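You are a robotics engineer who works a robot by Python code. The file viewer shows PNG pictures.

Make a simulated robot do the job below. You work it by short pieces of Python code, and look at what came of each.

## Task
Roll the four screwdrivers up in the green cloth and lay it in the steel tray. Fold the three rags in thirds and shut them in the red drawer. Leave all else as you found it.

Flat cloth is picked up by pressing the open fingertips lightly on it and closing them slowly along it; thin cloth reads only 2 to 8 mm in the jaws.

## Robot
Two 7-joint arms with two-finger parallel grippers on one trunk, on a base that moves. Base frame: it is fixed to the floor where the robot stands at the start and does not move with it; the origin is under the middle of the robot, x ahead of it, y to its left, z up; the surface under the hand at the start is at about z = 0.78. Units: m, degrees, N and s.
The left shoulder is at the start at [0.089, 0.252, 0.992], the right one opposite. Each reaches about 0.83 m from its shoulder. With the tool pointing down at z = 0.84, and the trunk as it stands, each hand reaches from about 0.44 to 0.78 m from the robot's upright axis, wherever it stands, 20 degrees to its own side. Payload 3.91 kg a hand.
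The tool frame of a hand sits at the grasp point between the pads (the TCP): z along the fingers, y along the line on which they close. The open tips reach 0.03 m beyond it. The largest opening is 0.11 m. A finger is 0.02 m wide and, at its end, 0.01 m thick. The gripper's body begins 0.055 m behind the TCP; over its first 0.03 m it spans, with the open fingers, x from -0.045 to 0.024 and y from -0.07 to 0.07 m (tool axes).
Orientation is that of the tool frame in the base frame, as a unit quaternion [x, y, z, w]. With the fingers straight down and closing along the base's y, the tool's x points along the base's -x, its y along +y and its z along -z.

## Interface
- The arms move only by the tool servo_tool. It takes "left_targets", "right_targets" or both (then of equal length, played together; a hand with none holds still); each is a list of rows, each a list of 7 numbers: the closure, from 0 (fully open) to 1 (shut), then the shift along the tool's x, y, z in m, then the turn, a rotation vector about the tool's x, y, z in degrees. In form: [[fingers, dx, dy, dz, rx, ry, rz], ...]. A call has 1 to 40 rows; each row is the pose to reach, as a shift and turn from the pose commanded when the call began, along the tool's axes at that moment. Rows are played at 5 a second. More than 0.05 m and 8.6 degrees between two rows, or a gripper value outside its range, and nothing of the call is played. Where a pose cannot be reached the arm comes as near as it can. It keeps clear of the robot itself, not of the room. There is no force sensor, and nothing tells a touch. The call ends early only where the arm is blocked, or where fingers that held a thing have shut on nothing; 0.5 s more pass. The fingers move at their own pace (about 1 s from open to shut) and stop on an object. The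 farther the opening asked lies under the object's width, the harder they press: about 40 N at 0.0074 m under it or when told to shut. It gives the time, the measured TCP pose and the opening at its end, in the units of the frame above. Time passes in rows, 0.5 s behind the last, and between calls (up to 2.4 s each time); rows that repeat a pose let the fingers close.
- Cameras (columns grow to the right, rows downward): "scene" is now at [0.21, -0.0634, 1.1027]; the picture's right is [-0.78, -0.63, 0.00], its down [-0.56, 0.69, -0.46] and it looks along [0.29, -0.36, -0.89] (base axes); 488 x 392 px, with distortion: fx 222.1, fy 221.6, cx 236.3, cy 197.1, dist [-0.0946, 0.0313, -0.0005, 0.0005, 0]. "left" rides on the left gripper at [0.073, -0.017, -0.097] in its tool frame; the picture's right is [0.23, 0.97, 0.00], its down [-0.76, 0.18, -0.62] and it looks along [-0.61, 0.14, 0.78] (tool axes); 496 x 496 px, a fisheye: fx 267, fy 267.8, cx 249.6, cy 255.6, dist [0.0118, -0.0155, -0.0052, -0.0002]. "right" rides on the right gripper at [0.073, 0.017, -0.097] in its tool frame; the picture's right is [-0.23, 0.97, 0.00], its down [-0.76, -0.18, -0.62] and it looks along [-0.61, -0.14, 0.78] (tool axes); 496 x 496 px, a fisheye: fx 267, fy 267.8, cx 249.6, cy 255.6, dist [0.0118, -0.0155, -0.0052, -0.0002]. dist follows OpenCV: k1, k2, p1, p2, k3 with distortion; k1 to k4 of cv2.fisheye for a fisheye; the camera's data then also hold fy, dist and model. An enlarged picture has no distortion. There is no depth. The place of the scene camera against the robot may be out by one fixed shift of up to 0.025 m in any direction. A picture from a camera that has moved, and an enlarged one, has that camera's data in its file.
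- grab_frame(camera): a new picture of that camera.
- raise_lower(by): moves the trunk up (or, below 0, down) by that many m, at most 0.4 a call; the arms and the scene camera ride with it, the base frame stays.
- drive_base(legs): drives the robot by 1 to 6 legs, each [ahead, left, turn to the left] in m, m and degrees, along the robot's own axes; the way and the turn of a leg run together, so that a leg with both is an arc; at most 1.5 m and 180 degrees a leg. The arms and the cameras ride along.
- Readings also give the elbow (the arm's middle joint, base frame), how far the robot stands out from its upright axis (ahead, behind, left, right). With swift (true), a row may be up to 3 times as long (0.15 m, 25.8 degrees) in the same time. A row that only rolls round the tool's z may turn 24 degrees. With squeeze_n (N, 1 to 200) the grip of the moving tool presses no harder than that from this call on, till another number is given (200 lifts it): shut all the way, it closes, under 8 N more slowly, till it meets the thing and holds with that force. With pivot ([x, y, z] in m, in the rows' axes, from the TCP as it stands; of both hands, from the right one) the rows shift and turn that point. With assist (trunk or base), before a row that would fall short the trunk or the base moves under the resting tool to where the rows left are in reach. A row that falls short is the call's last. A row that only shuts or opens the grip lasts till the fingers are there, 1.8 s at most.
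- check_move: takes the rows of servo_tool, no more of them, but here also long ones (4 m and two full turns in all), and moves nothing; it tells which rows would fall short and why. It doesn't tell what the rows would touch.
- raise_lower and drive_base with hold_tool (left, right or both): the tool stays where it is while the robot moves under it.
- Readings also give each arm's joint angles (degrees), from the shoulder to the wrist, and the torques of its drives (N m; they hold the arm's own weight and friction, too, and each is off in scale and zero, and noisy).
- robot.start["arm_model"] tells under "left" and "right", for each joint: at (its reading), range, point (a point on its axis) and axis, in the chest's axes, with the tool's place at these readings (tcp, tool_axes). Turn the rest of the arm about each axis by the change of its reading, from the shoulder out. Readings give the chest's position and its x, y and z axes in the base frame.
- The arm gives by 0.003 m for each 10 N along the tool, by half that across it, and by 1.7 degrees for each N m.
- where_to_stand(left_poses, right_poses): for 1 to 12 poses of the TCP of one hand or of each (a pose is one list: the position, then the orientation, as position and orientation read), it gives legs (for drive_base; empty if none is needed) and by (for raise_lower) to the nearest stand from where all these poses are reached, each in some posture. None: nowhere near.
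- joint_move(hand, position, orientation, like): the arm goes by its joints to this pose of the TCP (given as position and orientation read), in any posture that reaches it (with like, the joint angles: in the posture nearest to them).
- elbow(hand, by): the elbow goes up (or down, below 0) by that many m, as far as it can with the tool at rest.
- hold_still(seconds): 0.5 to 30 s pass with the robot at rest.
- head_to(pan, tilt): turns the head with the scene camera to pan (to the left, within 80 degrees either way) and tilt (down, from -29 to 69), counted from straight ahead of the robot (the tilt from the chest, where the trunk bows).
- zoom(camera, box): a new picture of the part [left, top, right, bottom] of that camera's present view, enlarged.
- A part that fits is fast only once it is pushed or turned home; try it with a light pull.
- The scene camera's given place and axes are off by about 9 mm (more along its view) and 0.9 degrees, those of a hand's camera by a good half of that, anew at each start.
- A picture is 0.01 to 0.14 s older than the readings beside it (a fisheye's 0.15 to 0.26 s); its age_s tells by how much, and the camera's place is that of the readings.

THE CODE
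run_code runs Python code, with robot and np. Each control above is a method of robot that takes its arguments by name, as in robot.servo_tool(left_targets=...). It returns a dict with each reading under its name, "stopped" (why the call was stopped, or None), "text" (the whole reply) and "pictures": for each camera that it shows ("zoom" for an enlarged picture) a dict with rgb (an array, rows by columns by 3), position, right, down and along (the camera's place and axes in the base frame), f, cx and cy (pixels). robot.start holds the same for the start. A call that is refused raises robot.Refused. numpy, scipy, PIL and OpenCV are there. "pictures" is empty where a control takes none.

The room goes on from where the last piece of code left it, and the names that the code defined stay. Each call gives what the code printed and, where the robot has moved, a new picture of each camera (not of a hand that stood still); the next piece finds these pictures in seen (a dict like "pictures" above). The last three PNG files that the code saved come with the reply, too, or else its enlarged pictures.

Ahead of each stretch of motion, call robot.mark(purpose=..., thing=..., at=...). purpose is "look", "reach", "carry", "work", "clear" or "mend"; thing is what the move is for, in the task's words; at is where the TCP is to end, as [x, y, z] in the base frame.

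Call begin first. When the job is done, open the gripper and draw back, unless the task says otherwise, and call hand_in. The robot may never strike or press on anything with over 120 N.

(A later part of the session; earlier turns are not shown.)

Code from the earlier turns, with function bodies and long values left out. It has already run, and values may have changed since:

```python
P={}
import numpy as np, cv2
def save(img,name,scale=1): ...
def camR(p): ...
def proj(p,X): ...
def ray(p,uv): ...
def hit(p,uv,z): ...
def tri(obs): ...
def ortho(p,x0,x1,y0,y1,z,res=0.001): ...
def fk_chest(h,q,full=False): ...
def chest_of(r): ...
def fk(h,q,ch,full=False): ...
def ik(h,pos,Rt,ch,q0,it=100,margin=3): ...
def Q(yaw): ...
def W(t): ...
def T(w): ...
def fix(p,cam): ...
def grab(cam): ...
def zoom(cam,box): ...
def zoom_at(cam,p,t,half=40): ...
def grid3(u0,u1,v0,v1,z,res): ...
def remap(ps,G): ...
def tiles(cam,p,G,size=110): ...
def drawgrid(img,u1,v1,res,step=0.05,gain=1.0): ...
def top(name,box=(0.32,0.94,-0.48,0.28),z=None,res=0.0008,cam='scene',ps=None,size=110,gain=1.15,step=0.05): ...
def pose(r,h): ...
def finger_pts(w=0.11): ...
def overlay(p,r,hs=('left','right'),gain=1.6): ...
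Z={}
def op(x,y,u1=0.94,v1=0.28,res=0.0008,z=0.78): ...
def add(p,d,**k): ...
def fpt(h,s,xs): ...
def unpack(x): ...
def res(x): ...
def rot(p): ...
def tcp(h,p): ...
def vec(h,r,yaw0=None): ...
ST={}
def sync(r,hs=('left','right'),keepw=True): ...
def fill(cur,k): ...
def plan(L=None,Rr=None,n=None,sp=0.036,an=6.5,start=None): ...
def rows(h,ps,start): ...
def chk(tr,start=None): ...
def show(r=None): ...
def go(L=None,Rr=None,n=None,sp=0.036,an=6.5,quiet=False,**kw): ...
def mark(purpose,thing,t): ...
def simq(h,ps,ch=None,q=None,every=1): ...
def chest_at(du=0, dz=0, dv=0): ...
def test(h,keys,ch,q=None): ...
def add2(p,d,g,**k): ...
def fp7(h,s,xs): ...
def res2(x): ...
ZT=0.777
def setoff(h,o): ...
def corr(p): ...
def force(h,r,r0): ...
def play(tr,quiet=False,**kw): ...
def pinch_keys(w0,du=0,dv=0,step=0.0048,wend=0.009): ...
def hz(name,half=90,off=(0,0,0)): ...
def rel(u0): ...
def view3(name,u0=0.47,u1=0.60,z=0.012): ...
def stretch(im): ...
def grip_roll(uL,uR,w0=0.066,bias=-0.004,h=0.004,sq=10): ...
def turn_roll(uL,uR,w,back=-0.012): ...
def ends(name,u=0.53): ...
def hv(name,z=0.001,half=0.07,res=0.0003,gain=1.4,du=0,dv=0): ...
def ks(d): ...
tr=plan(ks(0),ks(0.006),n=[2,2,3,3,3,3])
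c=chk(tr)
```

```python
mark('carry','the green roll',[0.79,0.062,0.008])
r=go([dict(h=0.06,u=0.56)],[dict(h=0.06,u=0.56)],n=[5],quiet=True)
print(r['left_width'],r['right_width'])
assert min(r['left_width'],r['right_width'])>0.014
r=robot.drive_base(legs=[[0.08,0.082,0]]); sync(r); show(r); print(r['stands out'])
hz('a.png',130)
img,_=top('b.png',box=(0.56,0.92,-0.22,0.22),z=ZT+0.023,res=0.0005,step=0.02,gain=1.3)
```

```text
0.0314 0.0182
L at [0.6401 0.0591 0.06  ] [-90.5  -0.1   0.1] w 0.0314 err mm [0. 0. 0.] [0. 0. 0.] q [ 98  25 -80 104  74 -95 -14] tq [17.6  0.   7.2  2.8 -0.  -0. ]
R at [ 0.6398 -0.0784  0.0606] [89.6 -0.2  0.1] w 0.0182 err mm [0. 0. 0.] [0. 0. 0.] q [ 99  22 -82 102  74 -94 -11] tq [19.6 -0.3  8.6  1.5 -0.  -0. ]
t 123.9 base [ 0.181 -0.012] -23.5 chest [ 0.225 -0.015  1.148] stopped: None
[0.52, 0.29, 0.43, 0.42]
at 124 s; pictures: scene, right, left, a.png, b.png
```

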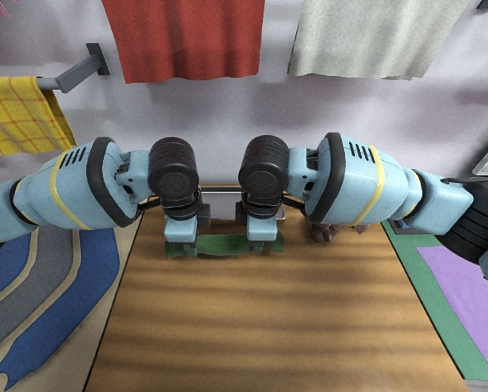

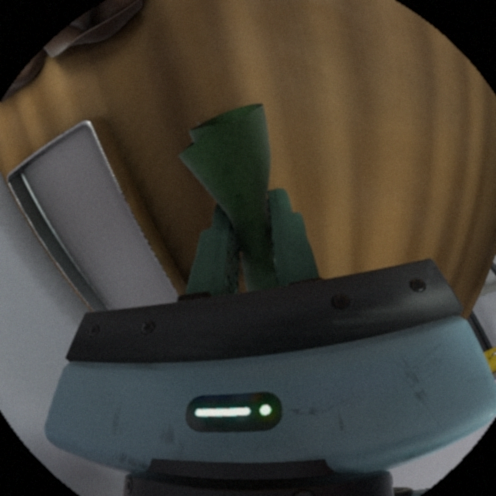

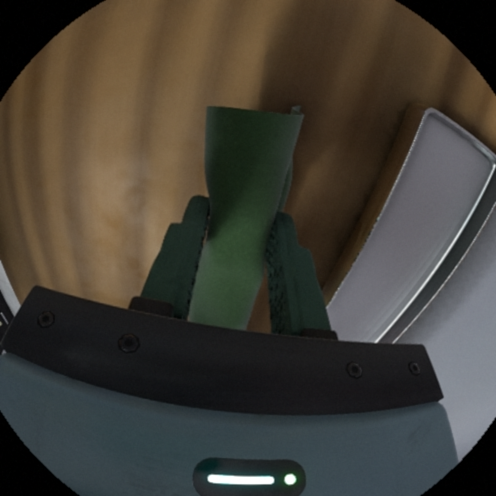

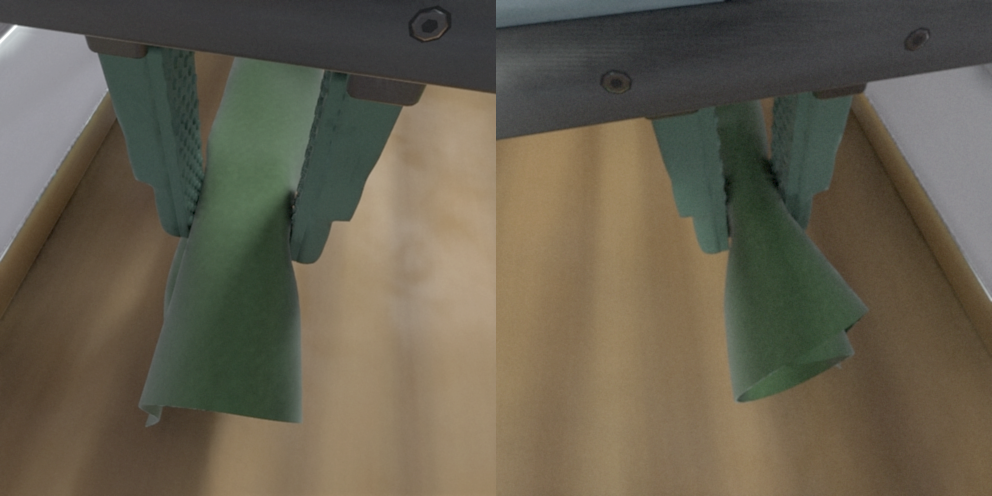

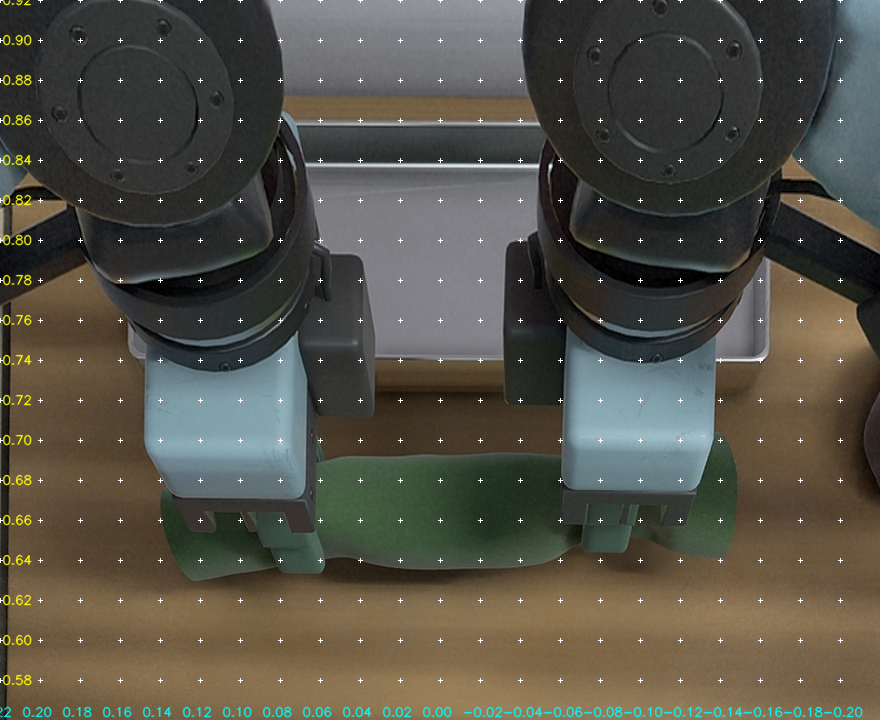

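```python
mark('carry','the green roll',[0.802,0.063,0.008])
def ks(v): return [dict(u=0.715,v=v,h=0.048),dict(u=0.762,h=0.036),dict(u=0.783,h=0.027,lean=-3),dict(u=0.802,h=0.008,lean=-8)]
tr=plan(ks(0.063),ks(-0.0745),n=[3,3,2,4])
c=chk(tr); print(c)
if 'every row' in c: play(tr)
hz('a.png',130)
```

```text
every row is in reach
12 rows
L at [0.8021 0.0629 0.0108] [-90.5  -8.1   0.3] w 0.0314 err mm [ 0.1 -0.1  2.8] [ 0.  -0.1  0.2] q [ 99  13 -82  65  67 -81 -38] tq [18.6  0.4  4.4  3.  -0.2  0. ]
R at [ 0.802  -0.0742  0.0113] [89.5 -8.  -0. ] w 0.0185 err mm [0.  0.3 3.3] [-0.1 -0.  -0.2] q [100   9 -84  62  67 -80 -36] tq [20.8 -0.6  5.6  0.5 -0.1  0.2]
t 126.9 base [ 0.181 -0.012] -23.5 chest [ 0.224 -0.015  1.148] stopped: None
at 127 s; pictures: scene, right, left, a.png
```

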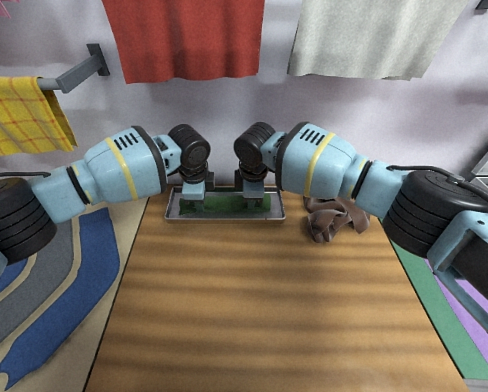

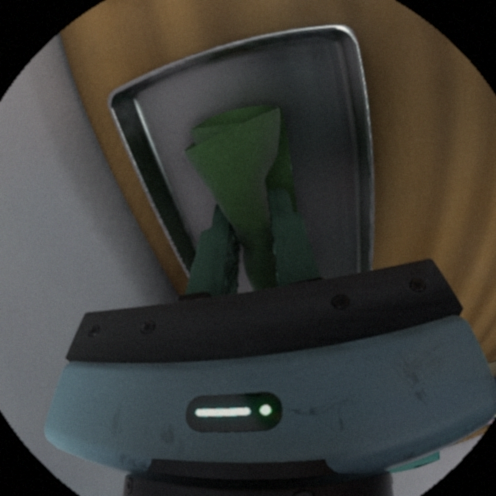

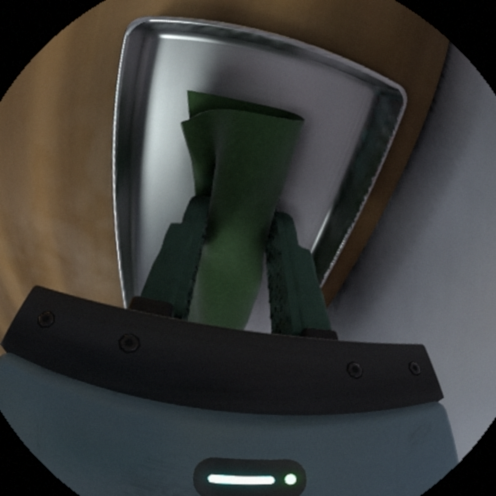

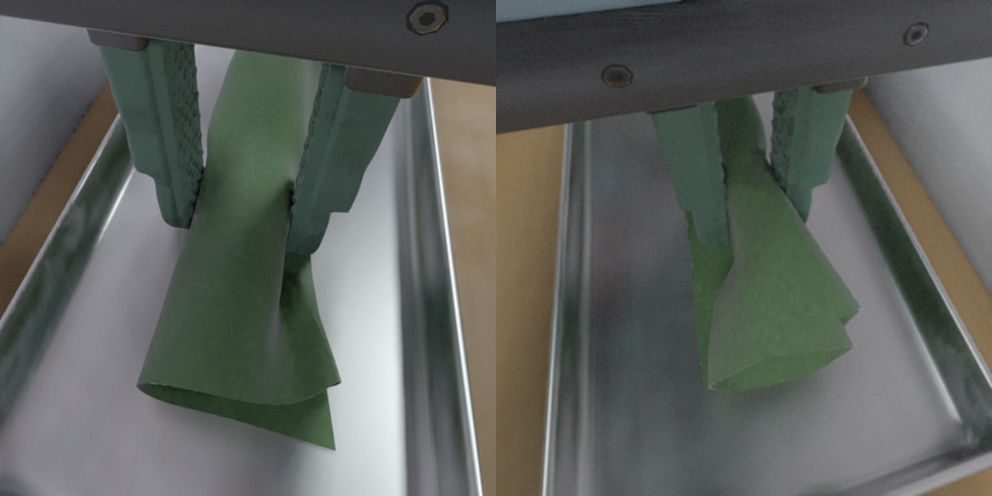

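```python
mark('clear','the green roll',[0.66,0.12,0.07])
tr=plan([dict(h=0.0135),dict(h=0.014,w=0.045),dict(h=0.016,w=0.052),dict(h=0.045,u=0.795),dict(u=0.66,v=0.14,h=0.07,lean=-25,w=0.06)],
        [dict(h=0.0135),dict(h=0.014,u=0.799,w=0.036),dict(h=0.018,u=0.794,w=0.052),dict(h=0.047,u=0.789),dict(u=0.66,v=-0.10,h=0.07,lean=-25,w=0.06)],n=[1,2,2,3,5])
c=chk(tr); print(c)
if 'every row' in c: play(tr)
img,_=top('b.png',box=(0.70,0.92,-0.22,0.22),z=ZT+0.012,res=0.00045,step=0.02,gain=1.3,size=80)
```

```text
every row is in reach
14 rows
L at [0.6605 0.1405 0.0701] [-90.2 -24.9   0.3] w 0.0611 err mm [0.5 0.5 0.1] [0.3 0.1 0.3] q [ 97  43 -85 125  49 -87  -9] tq [15.4  1.3  6.6  2.3 -0.4 -0. ]
R at [ 0.6596 -0.0999  0.0702] [ 89.4 -25.    0. ] w 0.0581 err mm [-0.4  0.1  0.2] [-0.1  0.  -0.1] q [100  28 -89 119  49 -91   0] tq [17.5 -0.4  8.1  1.1 -0.2 -0.1]
t 130.7 base [ 0.181 -0.012] -23.5 chest [ 0.225 -0.014  1.148] stopped: None
at 131 s; pictures: scene, right, left, b.png
```

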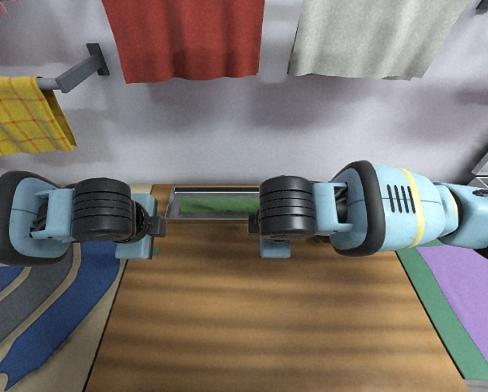

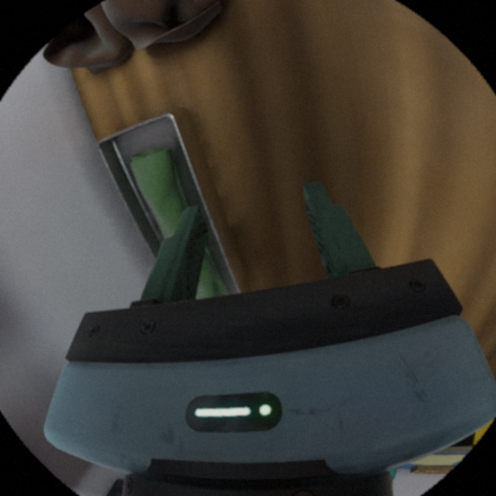

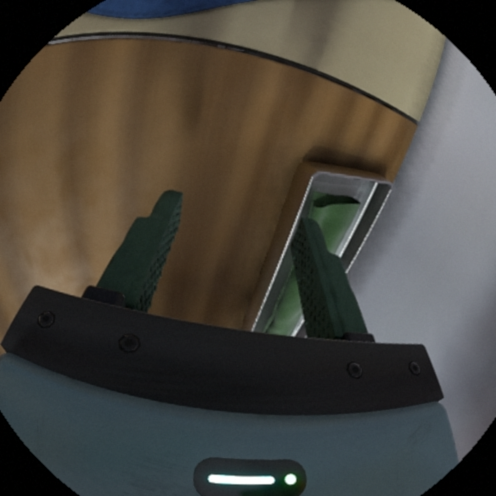

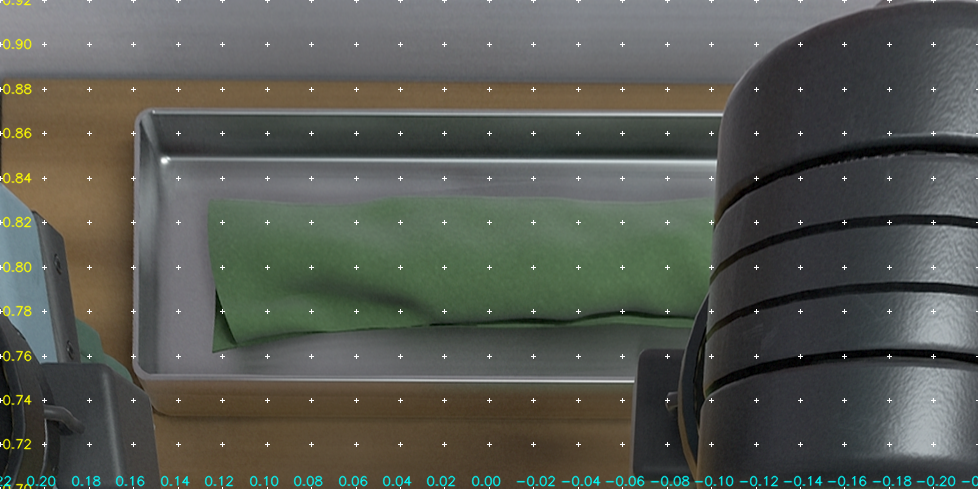

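```python
mark('look','rags on the rail',[0.66,0.14,0.07])
S8=grab('scene')
r=robot.head_to(pan=0,tilt=15); ST['r']=r
S9=grab('scene'); print(T(S9['position']))
def front(name,box=(1.08,1.36,-0.45,0.25),u=0.80,res=0.0007,cam='scene',ps=None,size=130,gain=1.2):
    z0,z1,v0,v1=box
    zs=z1-res*np.arange(int(round((z1-z0)/res))); vs=v1-res*np.arange(int(round((v1-v0)/res)))
    Zz,Vv=np.meshgrid(zs,vs,indexing='ij'); G=W(np.stack([np.full_like(Zz,u),Vv,Zz],-1))
    if ps is None: p=grab(cam); ps=[p]+tiles(cam,p,G,size)
    img=drawgrid(remap(ps,G),z1,v1,res,0.05,gain)
    if name: save(img,name)
    return img,ps
i1,S9z=front(None); i2,_=front(None,ps=[corr(P['s5'])])
save(np.vstack([i1,i2]),'a.png')
```

```text
[ 0.4196 -0.0297  1.3373]
at 132 s; pictures: scene, a.png
```

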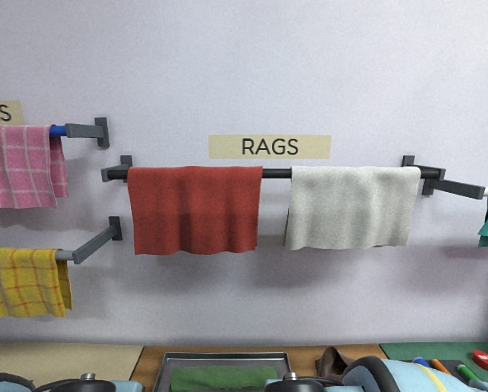

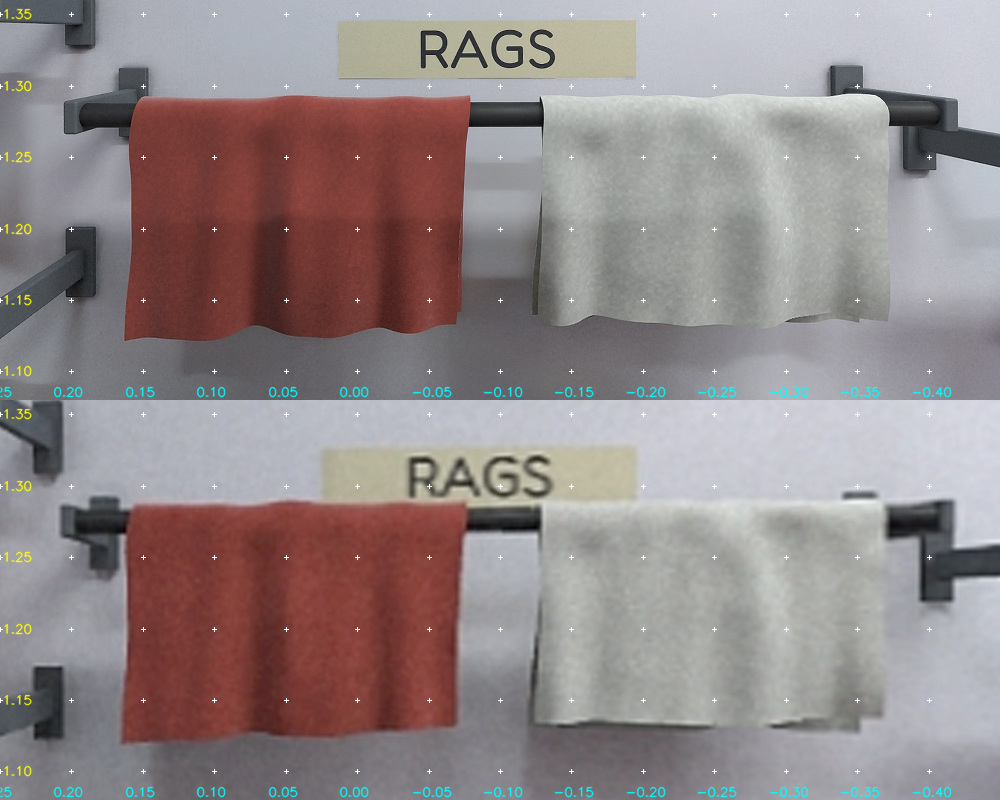

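```python
mark('reach','red rag',[0.765,0.143,0.315])
tr=plan([dict(u=0.72,v=0.143,h=0.18,lean=-80,w=0.045),dict(u=0.765,h=0.315,lean=-135,yaw=-90,w=0.035)],
        [dict(u=0.72,v=-0.07,h=0.18,lean=-80,w=0.045),dict(u=0.765,v=-0.055,h=0.315,lean=-135,yaw=90,w=0.035)],an=7.5)
for h in tr:
    o=simq(h,tr[h]); print(h,np.round(o[-1][0]),max(e for q,e in o),T(fk(h,o[-1][0],chest_of(ST['r']),True)[2][3]))
c=chk(tr); print(c)
if 'every row' in c: play(tr)
```

```text
left [  97.   38. -101.  108.  -69.  -91.   22.] 6.4449796912445005e-06 [0.5084 0.4164 1.0395]
right [ 113.   11. -121.   97.  -50. -111.   24.] 5.963080085445276e-06 [ 0.5721 -0.3074  1.1008]
every row is in reach
16 rows
L at [0.7653 0.1433 0.3147] [ -90.2 -134.9    0.1] w 0.0340 err mm [ 0.3  0.3 -0.3] [-0.2  0.1  0. ] q [  97   38 -101  108  -69  -91   22] tq [16.1  2.1  7.   3.1 -0.6 -0.2]
R at [ 0.7651 -0.0541  0.3144] [  89.9 -135.2    0.2] w 0.0343 err mm [ 0.1  0.9 -0.6] [-0.1 -0.2  0.1] q [  98   17 -103   96  -65  -97   15] tq [20.1 -0.3  7.8  1.5 -0.4 -0.3]
t 135.8 base [ 0.181 -0.012] -23.5 chest [ 0.225 -0.015  1.148] stopped: None
at 136 s; pictures: scene, right, left
```

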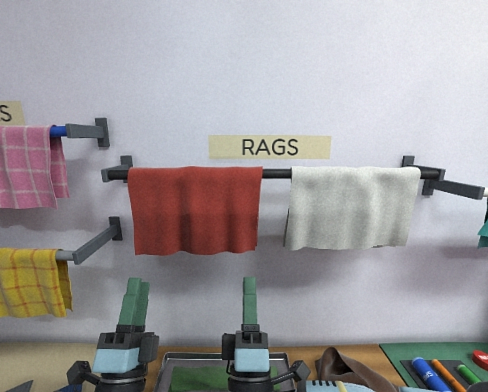

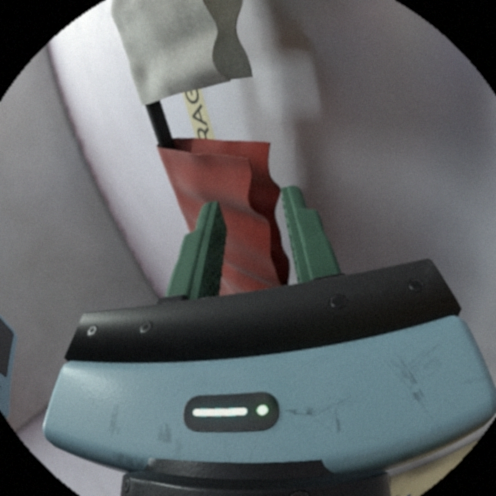

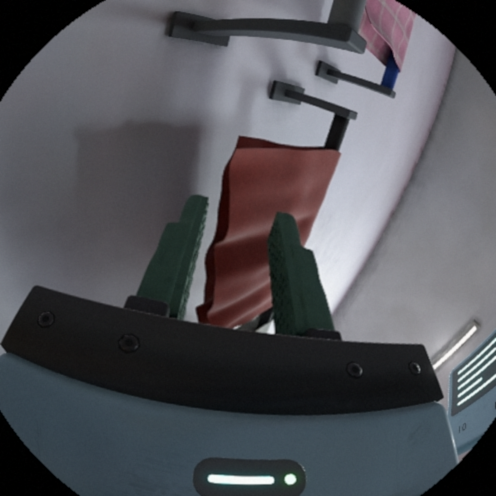

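```python
ims=[]
for h,t in [('left',[0.80,0.12,1.13]),('right',[0.80,-0.04,1.13])]:
    p=grab(h); z=zoom_at(h,p,t,70); Z['red',h]=z; ims.append((255*(z['rgb']/255.)**(1/1.5)).astype(np.uint8))
save(np.hstack(ims),'a.png')
p=grab('scene'); zs=[zoom_at('scene',p,[0.80,0.125,1.125],32),zoom_at('scene',p,[0.80,-0.04,1.125],32)]; Z['red','s']=zs
save(np.hstack([(255*(z['rgb']/255.)**(1/1.4)).astype(np.uint8) for z in zs]),'b.png')
i1,_=top(None,box=(0.75,0.87,-0.12,0.2),z=1.127,res=0.00033,cam='left',size=150)
i2,_=top(None,box=(0.75,0.87,-0.12,0.2),z=1.127,res=0.00033,cam='right',size=150)
i3,_=top(None,box=(0.75,0.87,-0.12,0.2),z=1.127,res=0.00033,size=80)
save(np.vstack([drawgrid(i,0.87,0.2,0.00033,0.02,1.5) for i in (i1,i2,i3)]),'c.png')
```

```text
at 136 s; pictures: a.png, b.png, c.png
```

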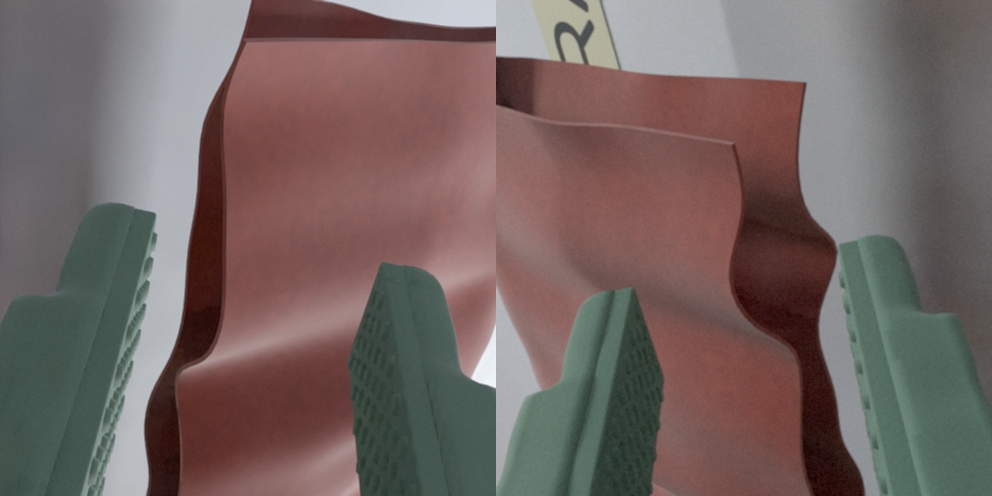

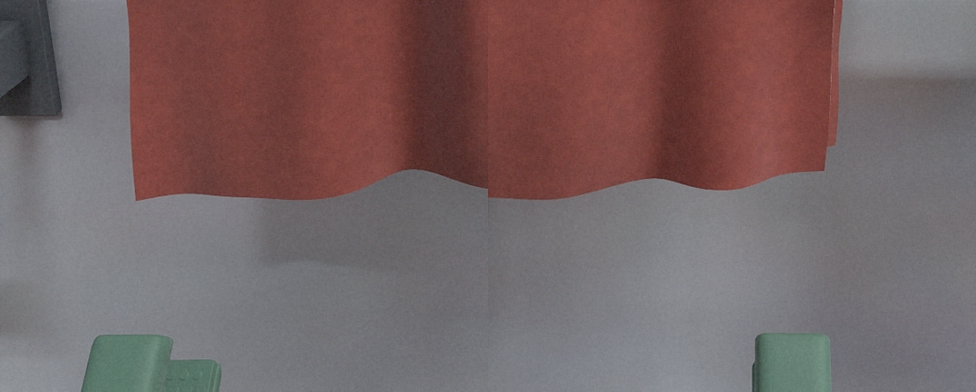

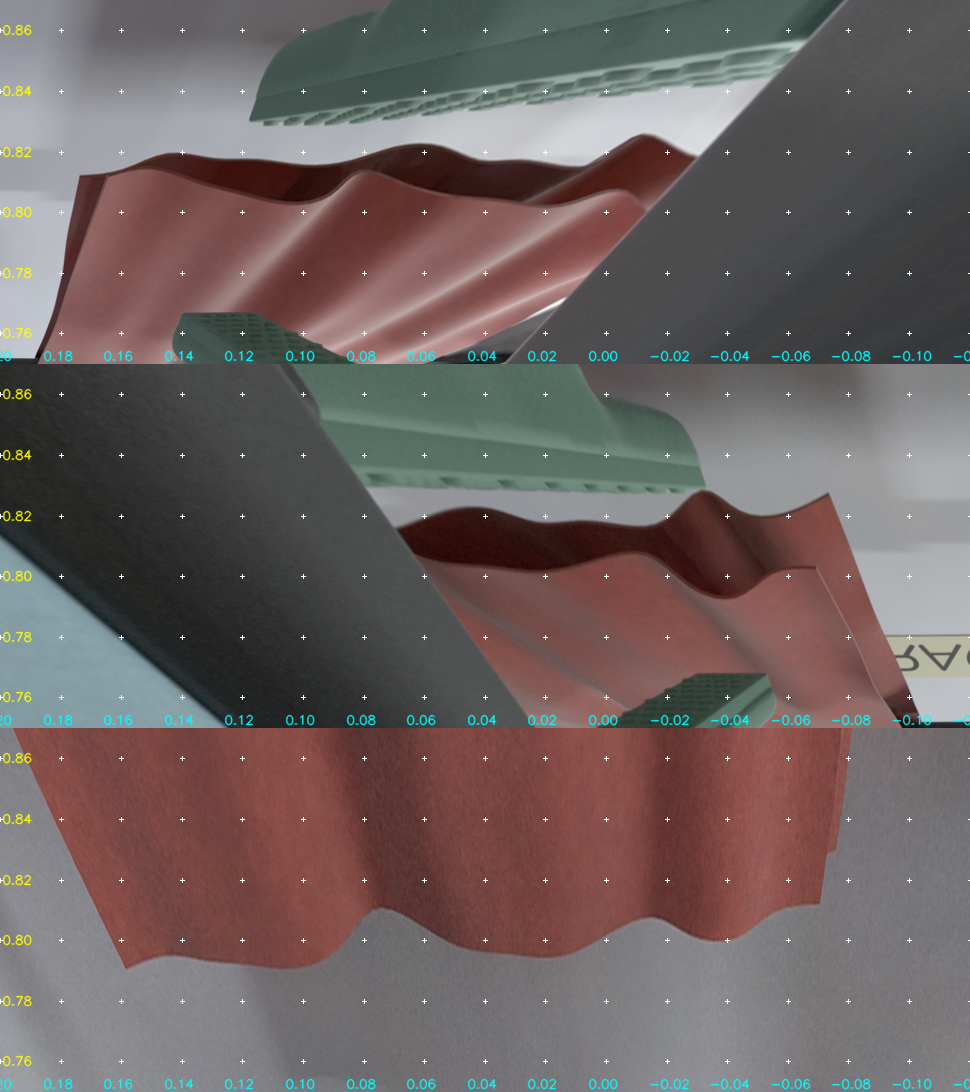

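```python
mark('reach','red rag',[0.799,0.140,1.146-ZT])
tr=plan([dict(u=0.8005,v=0.140,h=1.112-ZT,lean=-150,w=0.03),dict(u=0.799,h=1.146-ZT)],
        [dict(u=0.799,v=-0.048,h=1.120-ZT,lean=-150,w=0.03),dict(u=0.797,h=1.155-ZT)],n=[4,4])
c=chk(tr); print(c)
if 'every row' in c: play(tr)
hz('a.png',90)
```

```text
every row is in reach
8 rows
L at [0.7991 0.1404 0.3691] [ -90. -150.    0.] w 0.0310 err mm [0.1 0.4 0.1] [ 0.  0. -0.] q [101  32 -99  91 -77 -92  32] tq [19.   1.8  7.1  2.2 -0.6 -0.2]
R at [ 0.7968 -0.0478  0.3772] [  90.  -150.     0.3] w 0.0314 err mm [-0.2  0.2 -0.8] [0.  0.  0.2] q [ 104   12 -102   81  -72  -95   24] tq [21.9 -0.6  8.2  0.4 -0.3 -0.3]
t 137.9 base [ 0.181 -0.012] -23.5 chest [ 0.225 -0.015  1.148] stopped: None
at 138 s; pictures: scene, right, left, a.png
```

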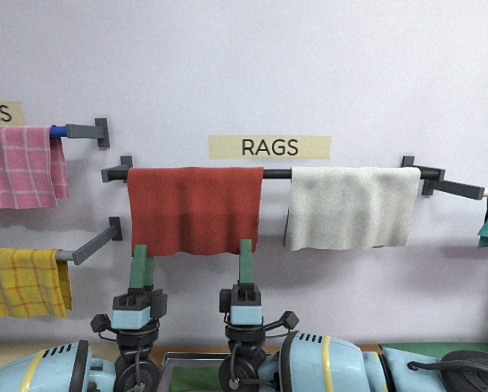

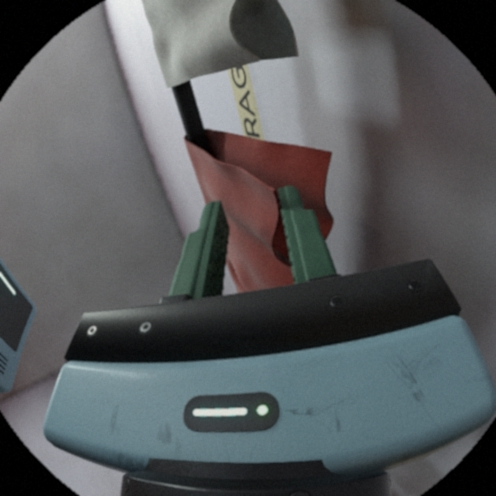

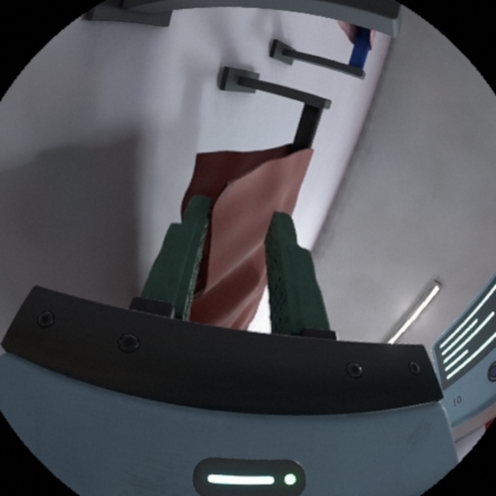

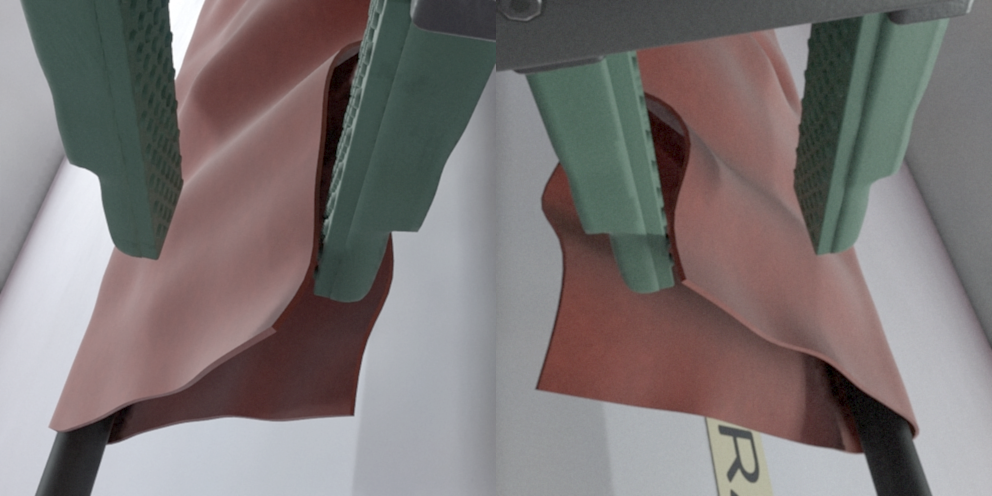

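```python
r=go([dict(w=0.015,dh=0.001),dict(w=0),{}],[dict(w=0.015,dh=0.001),dict(w=0),{}],n=[2,1,1],squeeze_n=40)
hz('a.png',70)
p=grab('scene'); zs=[zoom_at('scene',p,[0.80,0.125,1.135],32),zoom_at('scene',p,[0.80,-0.04,1.135],32)]
save(np.hstack([(255*(z['rgb']/255.)**(1/1.4)).astype(np.uint8) for z in zs]),'b.png')
```

```text
4 rows
L at [0.8003 0.141  0.37  ] [ -90. -150.   -0.] w 0.0020 err mm [ 1.3  1.  -0. ] [ 0.   0.  -0.1] q [101  32 -99  91 -77 -91  32] tq [18.6  1.4  7.3  2.5 -0.5 -0.3]
R at [ 0.7967 -0.0477  0.3786] [  90.3 -150.1   -0.1] w 0.0020 err mm [-0.3  0.3 -0.4] [ 0.3 -0.1 -0.2] q [ 104   12 -102   81  -72  -95   24] tq [21.6 -0.6  8.   0.4 -0.3 -0.3]
t 140.3 base [ 0.181 -0.012] -23.5 chest [ 0.225 -0.015  1.148] stopped: None
at 140 s; pictures: scene, right, left, a.png, b.png
```

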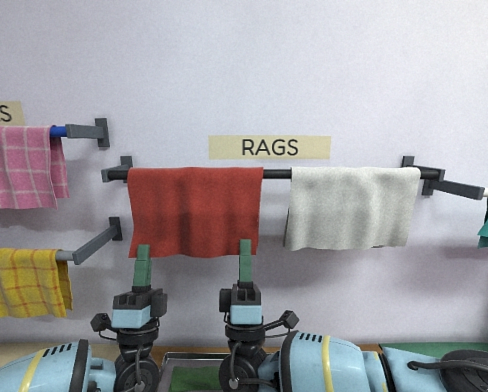

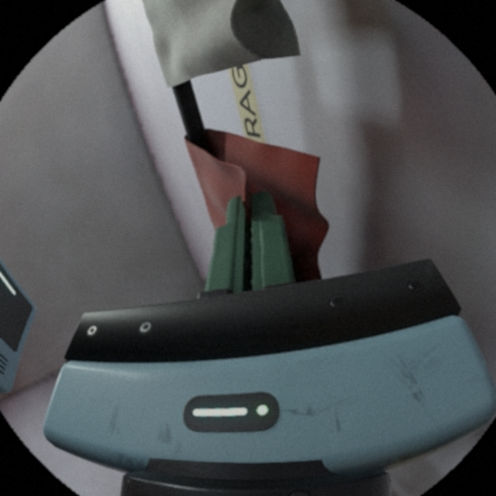

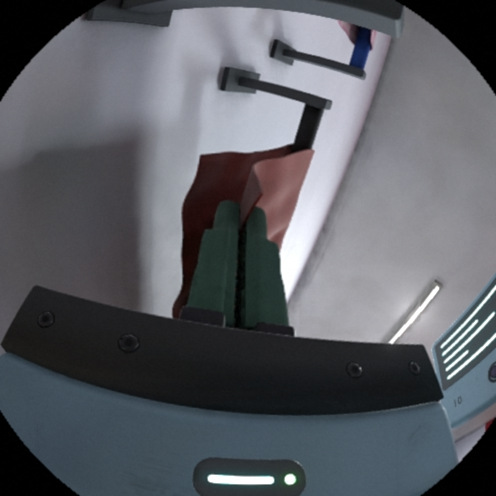

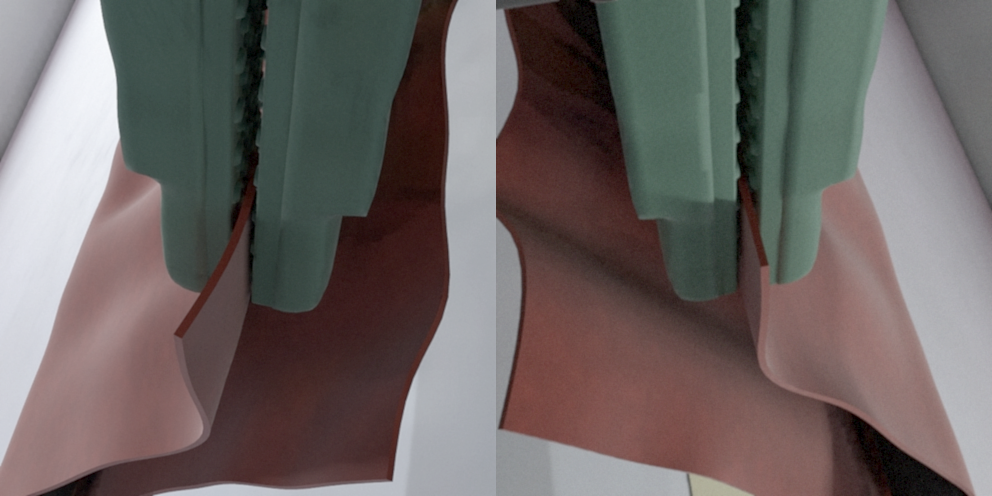

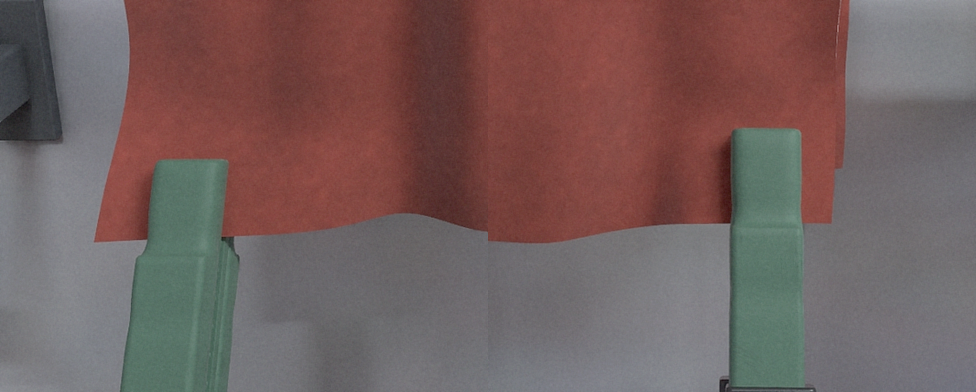

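```python
mark('carry','red rag',[0.545,0.143,0.355])
tr=plan([dict(u=0.715,v=0.142,h=0.365,lean=-100)],[dict(u=0.712,v=-0.050,h=0.367,lean=-100)],an=7)
c=chk(tr); print(c)
assert 'every row' in c
play(tr,quiet=True)
r=robot.drive_base(legs=[[-0.14,0,0]]); sync(r); show(r)
r=robot.head_to(pan=8,tilt=40); ST['r']=r
```

```text
every row is in reach
L at [0.5747 0.143  0.3647] [ -90.2 -100.3   -0.1] w 0.0020 err mm [0. 0. 0.] [0. 0. 0.] q [107  45 -87 140 -18 -95  -4] tq [14.2  1.   6.4  1.8 -0.9 -0.1]
R at [ 0.5707 -0.0489  0.3668] [  90.2 -100.2    0.2] w 0.0020 err mm [0. 0. 0.] [0. 0. 0.] q [ 102   17  -84  127  -23 -106  -13] tq [17.  -0.5  7.9  1.  -0.5  0.1]
t 144.2 base [ 0.04  -0.015] -23.3 chest [ 0.085 -0.014  1.148] stopped: None
at 146 s; pictures: scene, right, left
```

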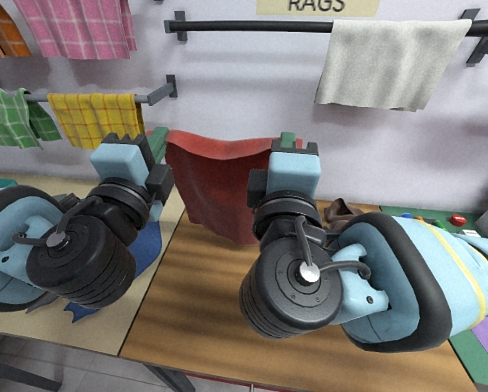

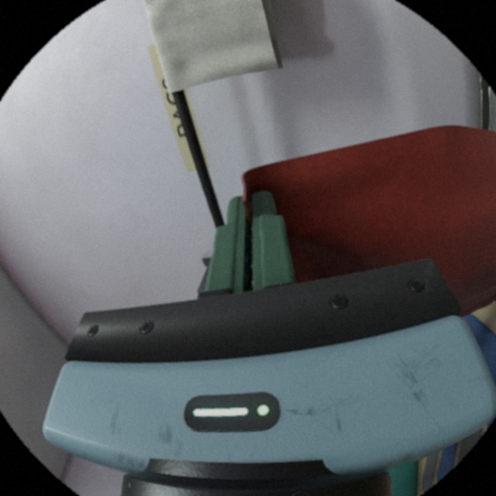

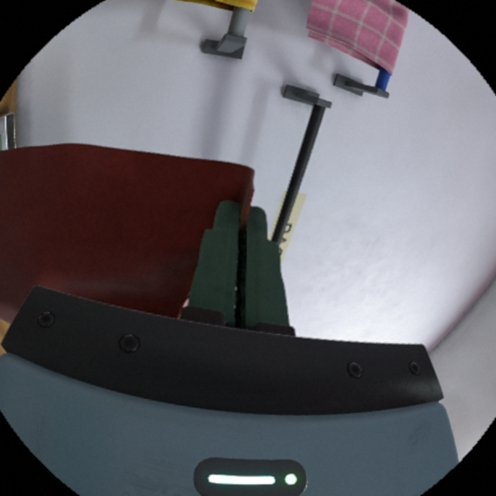

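```python
mark('work','red rag: lay it out',[0.365,0.18,0.055])
def ks(v): return [dict(u=0.635,v=v,h=0.318,lean=-68),dict(u=0.565,h=0.255,lean=-52),dict(u=0.47,h=0.16,lean=-25),dict(u=0.365,h=0.055,lean=0)]
tr=plan(ks(0.18),ks(-0.014),n=[6,4,5,6])
c=chk(tr); print(c)
if 'every row' in c:
    play(tr)
    r=robot.head_to(pan=8,tilt=50); ST['r']=r
    img,_=top('b.png',box=(0.33,0.75,-0.15,0.30),z=ZT+0.002,res=0.0005,step=0.02,gain=1.3)
```

```text
every row is in reach
21 rows
L at [0.3649 0.1792 0.0549] [-90.3   0.   -0. ] w 0.0020 err mm [-0.1 -0.8 -0.1] [-0.1 -0.   0.1] q [ 95  52 -85 139  72 -92  -4] tq [11.   2.3  5.   2.8  0.  -0.1]
R at [ 0.3657 -0.0144  0.0548] [90.4 -0.1  0.2] w 0.0020 err mm [ 0.7 -0.4 -0.2] [ 0.2 -0.1  0.1] q [ 99  12 -90 119  73 -95  15] tq [15.7 -0.8  7.6  1.8  0.   0.1]
t 150.3 base [ 0.04  -0.015] -23.3 chest [ 0.085 -0.014  1.148] stopped: None
at 151 s; pictures: scene, right, left, b.png
```

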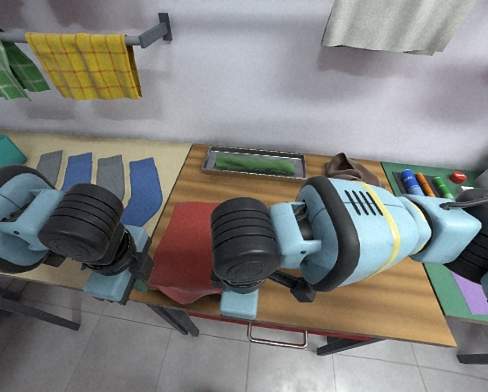

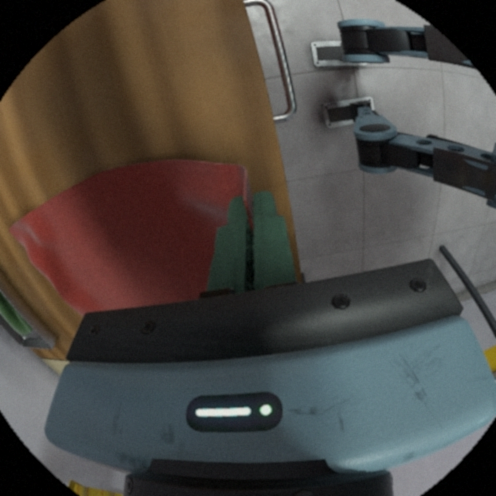

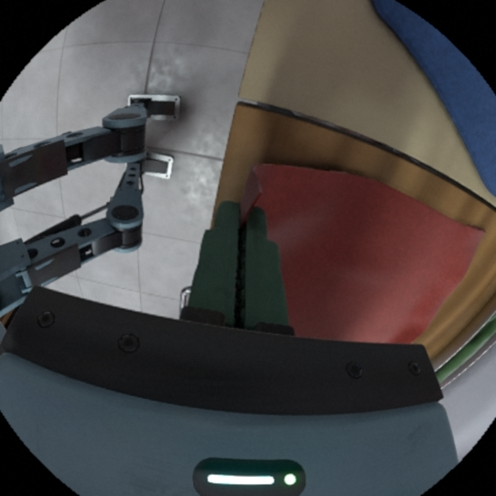

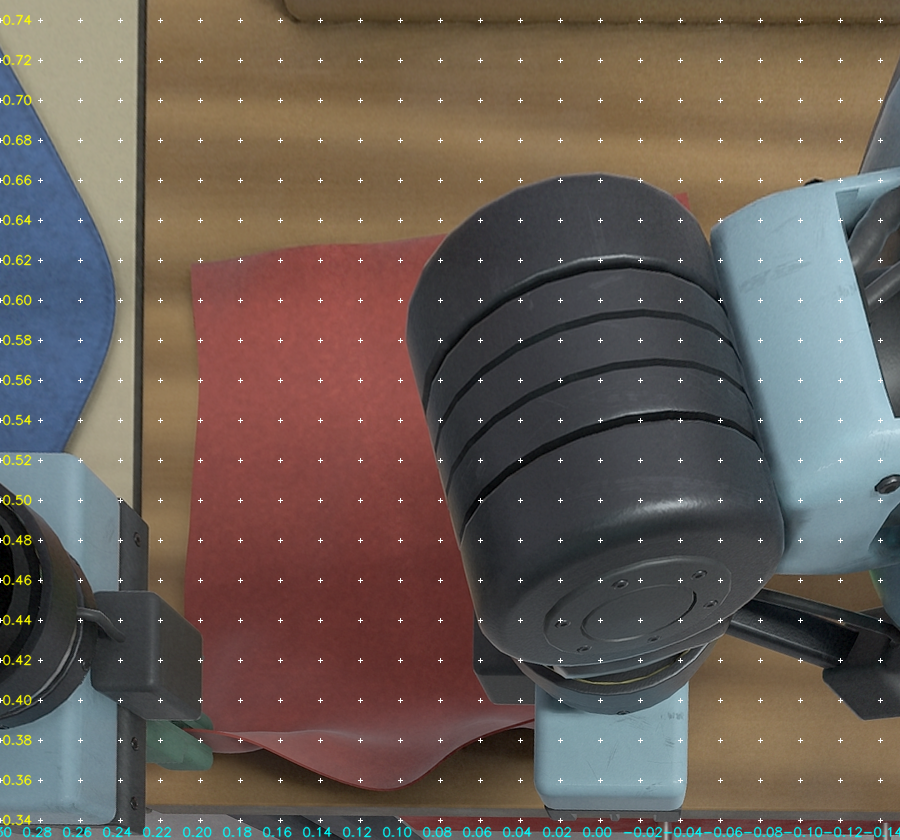

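```python
bx=(0.33,0.69,-0.10,0.26)
i1,_=top(None,box=bx,z=ZT+0.002,res=0.00072,cam='left',size=170); i2,_=top(None,box=bx,z=ZT+0.002,res=0.00072,cam='right',size=170)
save(np.hstack([drawgrid(i,bx[1],bx[3],0.00072,0.04,1.5) for i in (i1,i2)]),'a.png')
ims=[]
for h,t in [('left',[0.61,0.16,ZT]),('right',[0.63,0.0,ZT])]:
    p=grab(h); z=zoom_at(h,p,t,50); ims.append(stretch(z['rgb'][::-1,::-1]))
save(np.hstack(ims),'b.png')
```

```text
at 151 s; pictures: a.png, b.png
```

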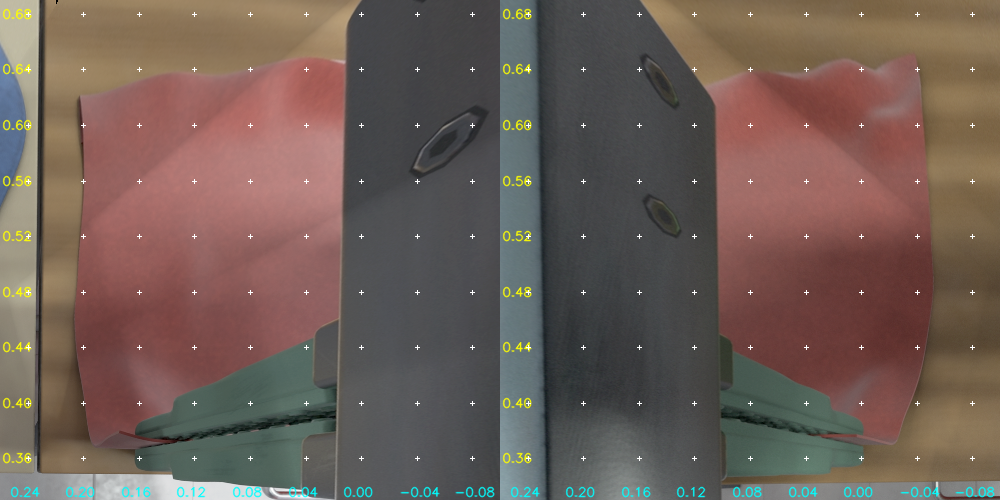

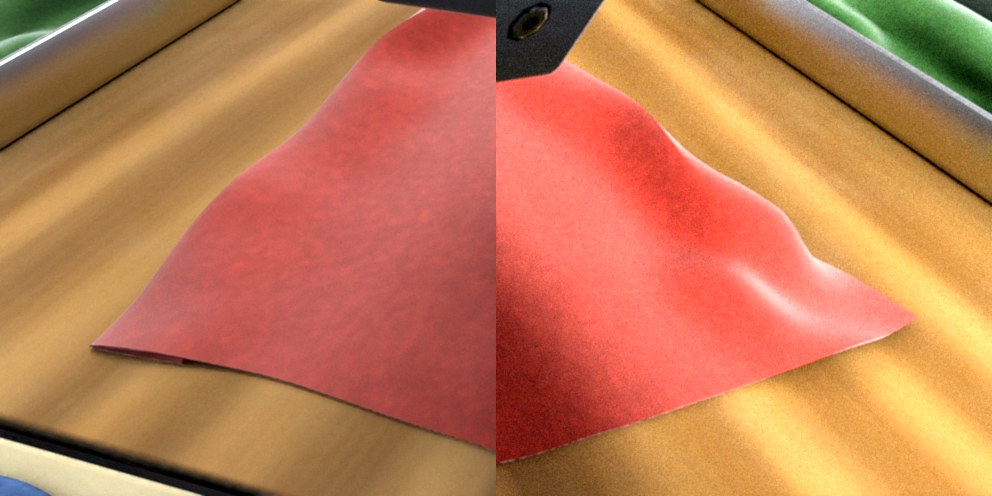

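```python
mark('mend','red rag: far edge turned under',[0.68,0.18,0.365])
def ks(v): return [dict(u=0.46,v=v,h=0.18,lean=-25),dict(u=0.58,h=0.31,lean=-55),dict(u=0.68,h=0.365,lean=-68)]
tr=plan(ks(0.186),ks(-0.020),n=[5,5,5])
c=chk(tr); print(c)
if 'every row' in c:
    play(tr)
    img,_=front('a.png',box=(0.76,1.18,-0.15,0.30),u=0.69,res=0.0005)
```

```text
every row is in reach
15 rows
L at [0.6809 0.1854 0.3645] [-90.2 -67.8  -0.1] w 0.0020 err mm [ 0.9 -0.6 -0.5] [-0.   0.2  0. ] q [118  46 -74 116  34 -79 -21] tq [16.8  1.2  7.7 -0.1 -1.2 -0.2]
R at [ 0.6812 -0.0196  0.3647] [ 90.3 -67.7  -0.1] w 0.0020 err mm [ 1.2  0.4 -0.3] [ 0.1  0.3 -0.3] q [132  14 -92 100  37 -85  -1] tq [19.9  1.7  8.2 -2.2 -0.7 -0.6]
t 154.9 base [ 0.04  -0.015] -23.3 chest [ 0.086 -0.014  1.147] stopped: None
at 155 s; pictures: scene, right, left, a.png
```

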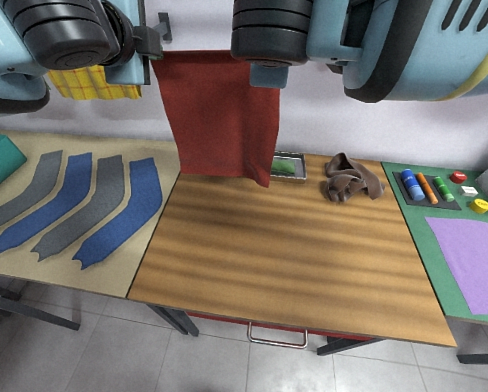

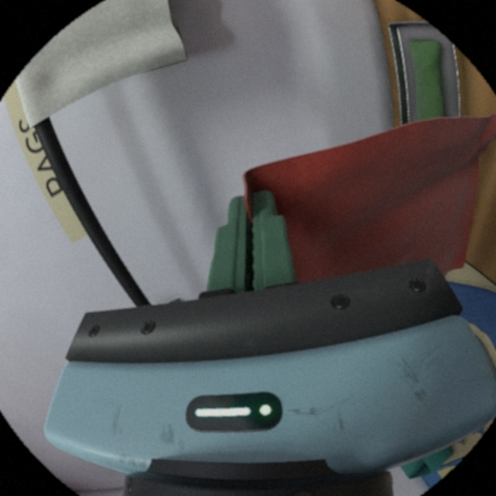

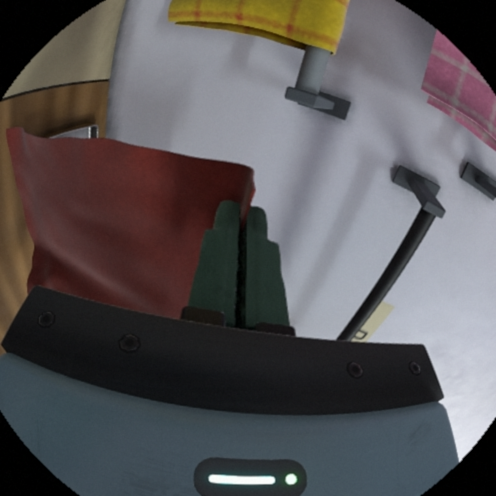

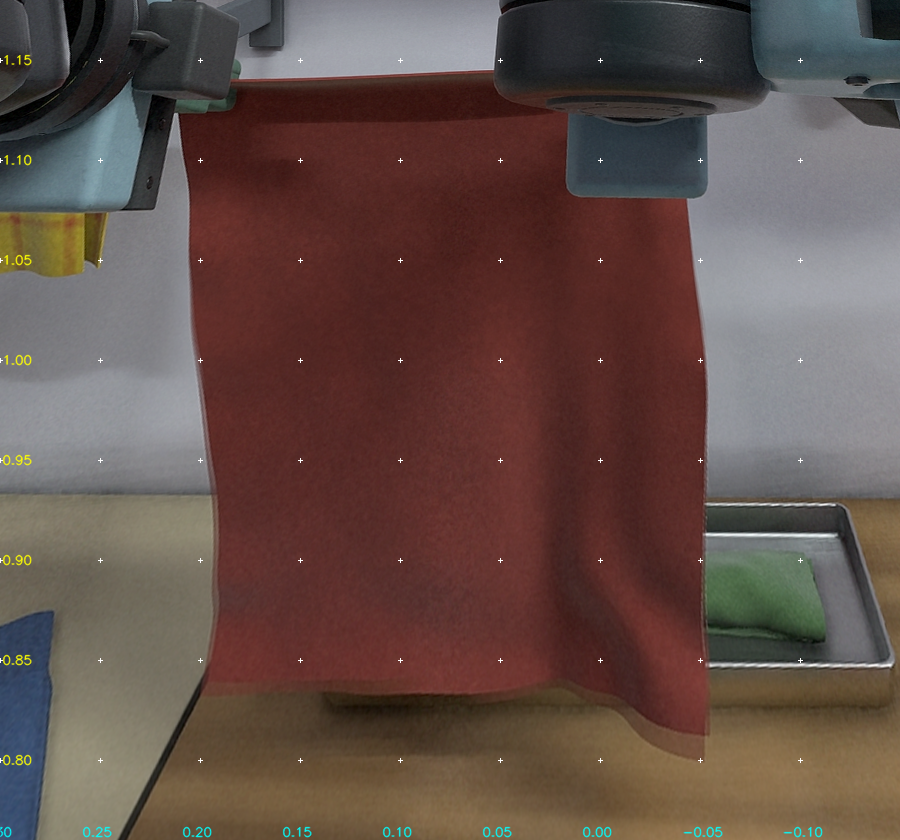

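```python
ims=[]
for h,t in [('left',[0.69,0.17,0.84]),('right',[0.69,-0.03,0.83])]:
    p=grab(h); z=zoom_at(h,p,t,45); Z['b',h]=z; ims.append(stretch(z['rgb']))
save(np.hstack(ims),'a.png')
p=grab('scene'); z=zoom_at('scene',p,[0.69,0.07,0.85],45); Z['b','s']=z; save(stretch(z['rgb']),'b.png',2)
```

```text
at 158 s; pictures: a.png, b.png
```

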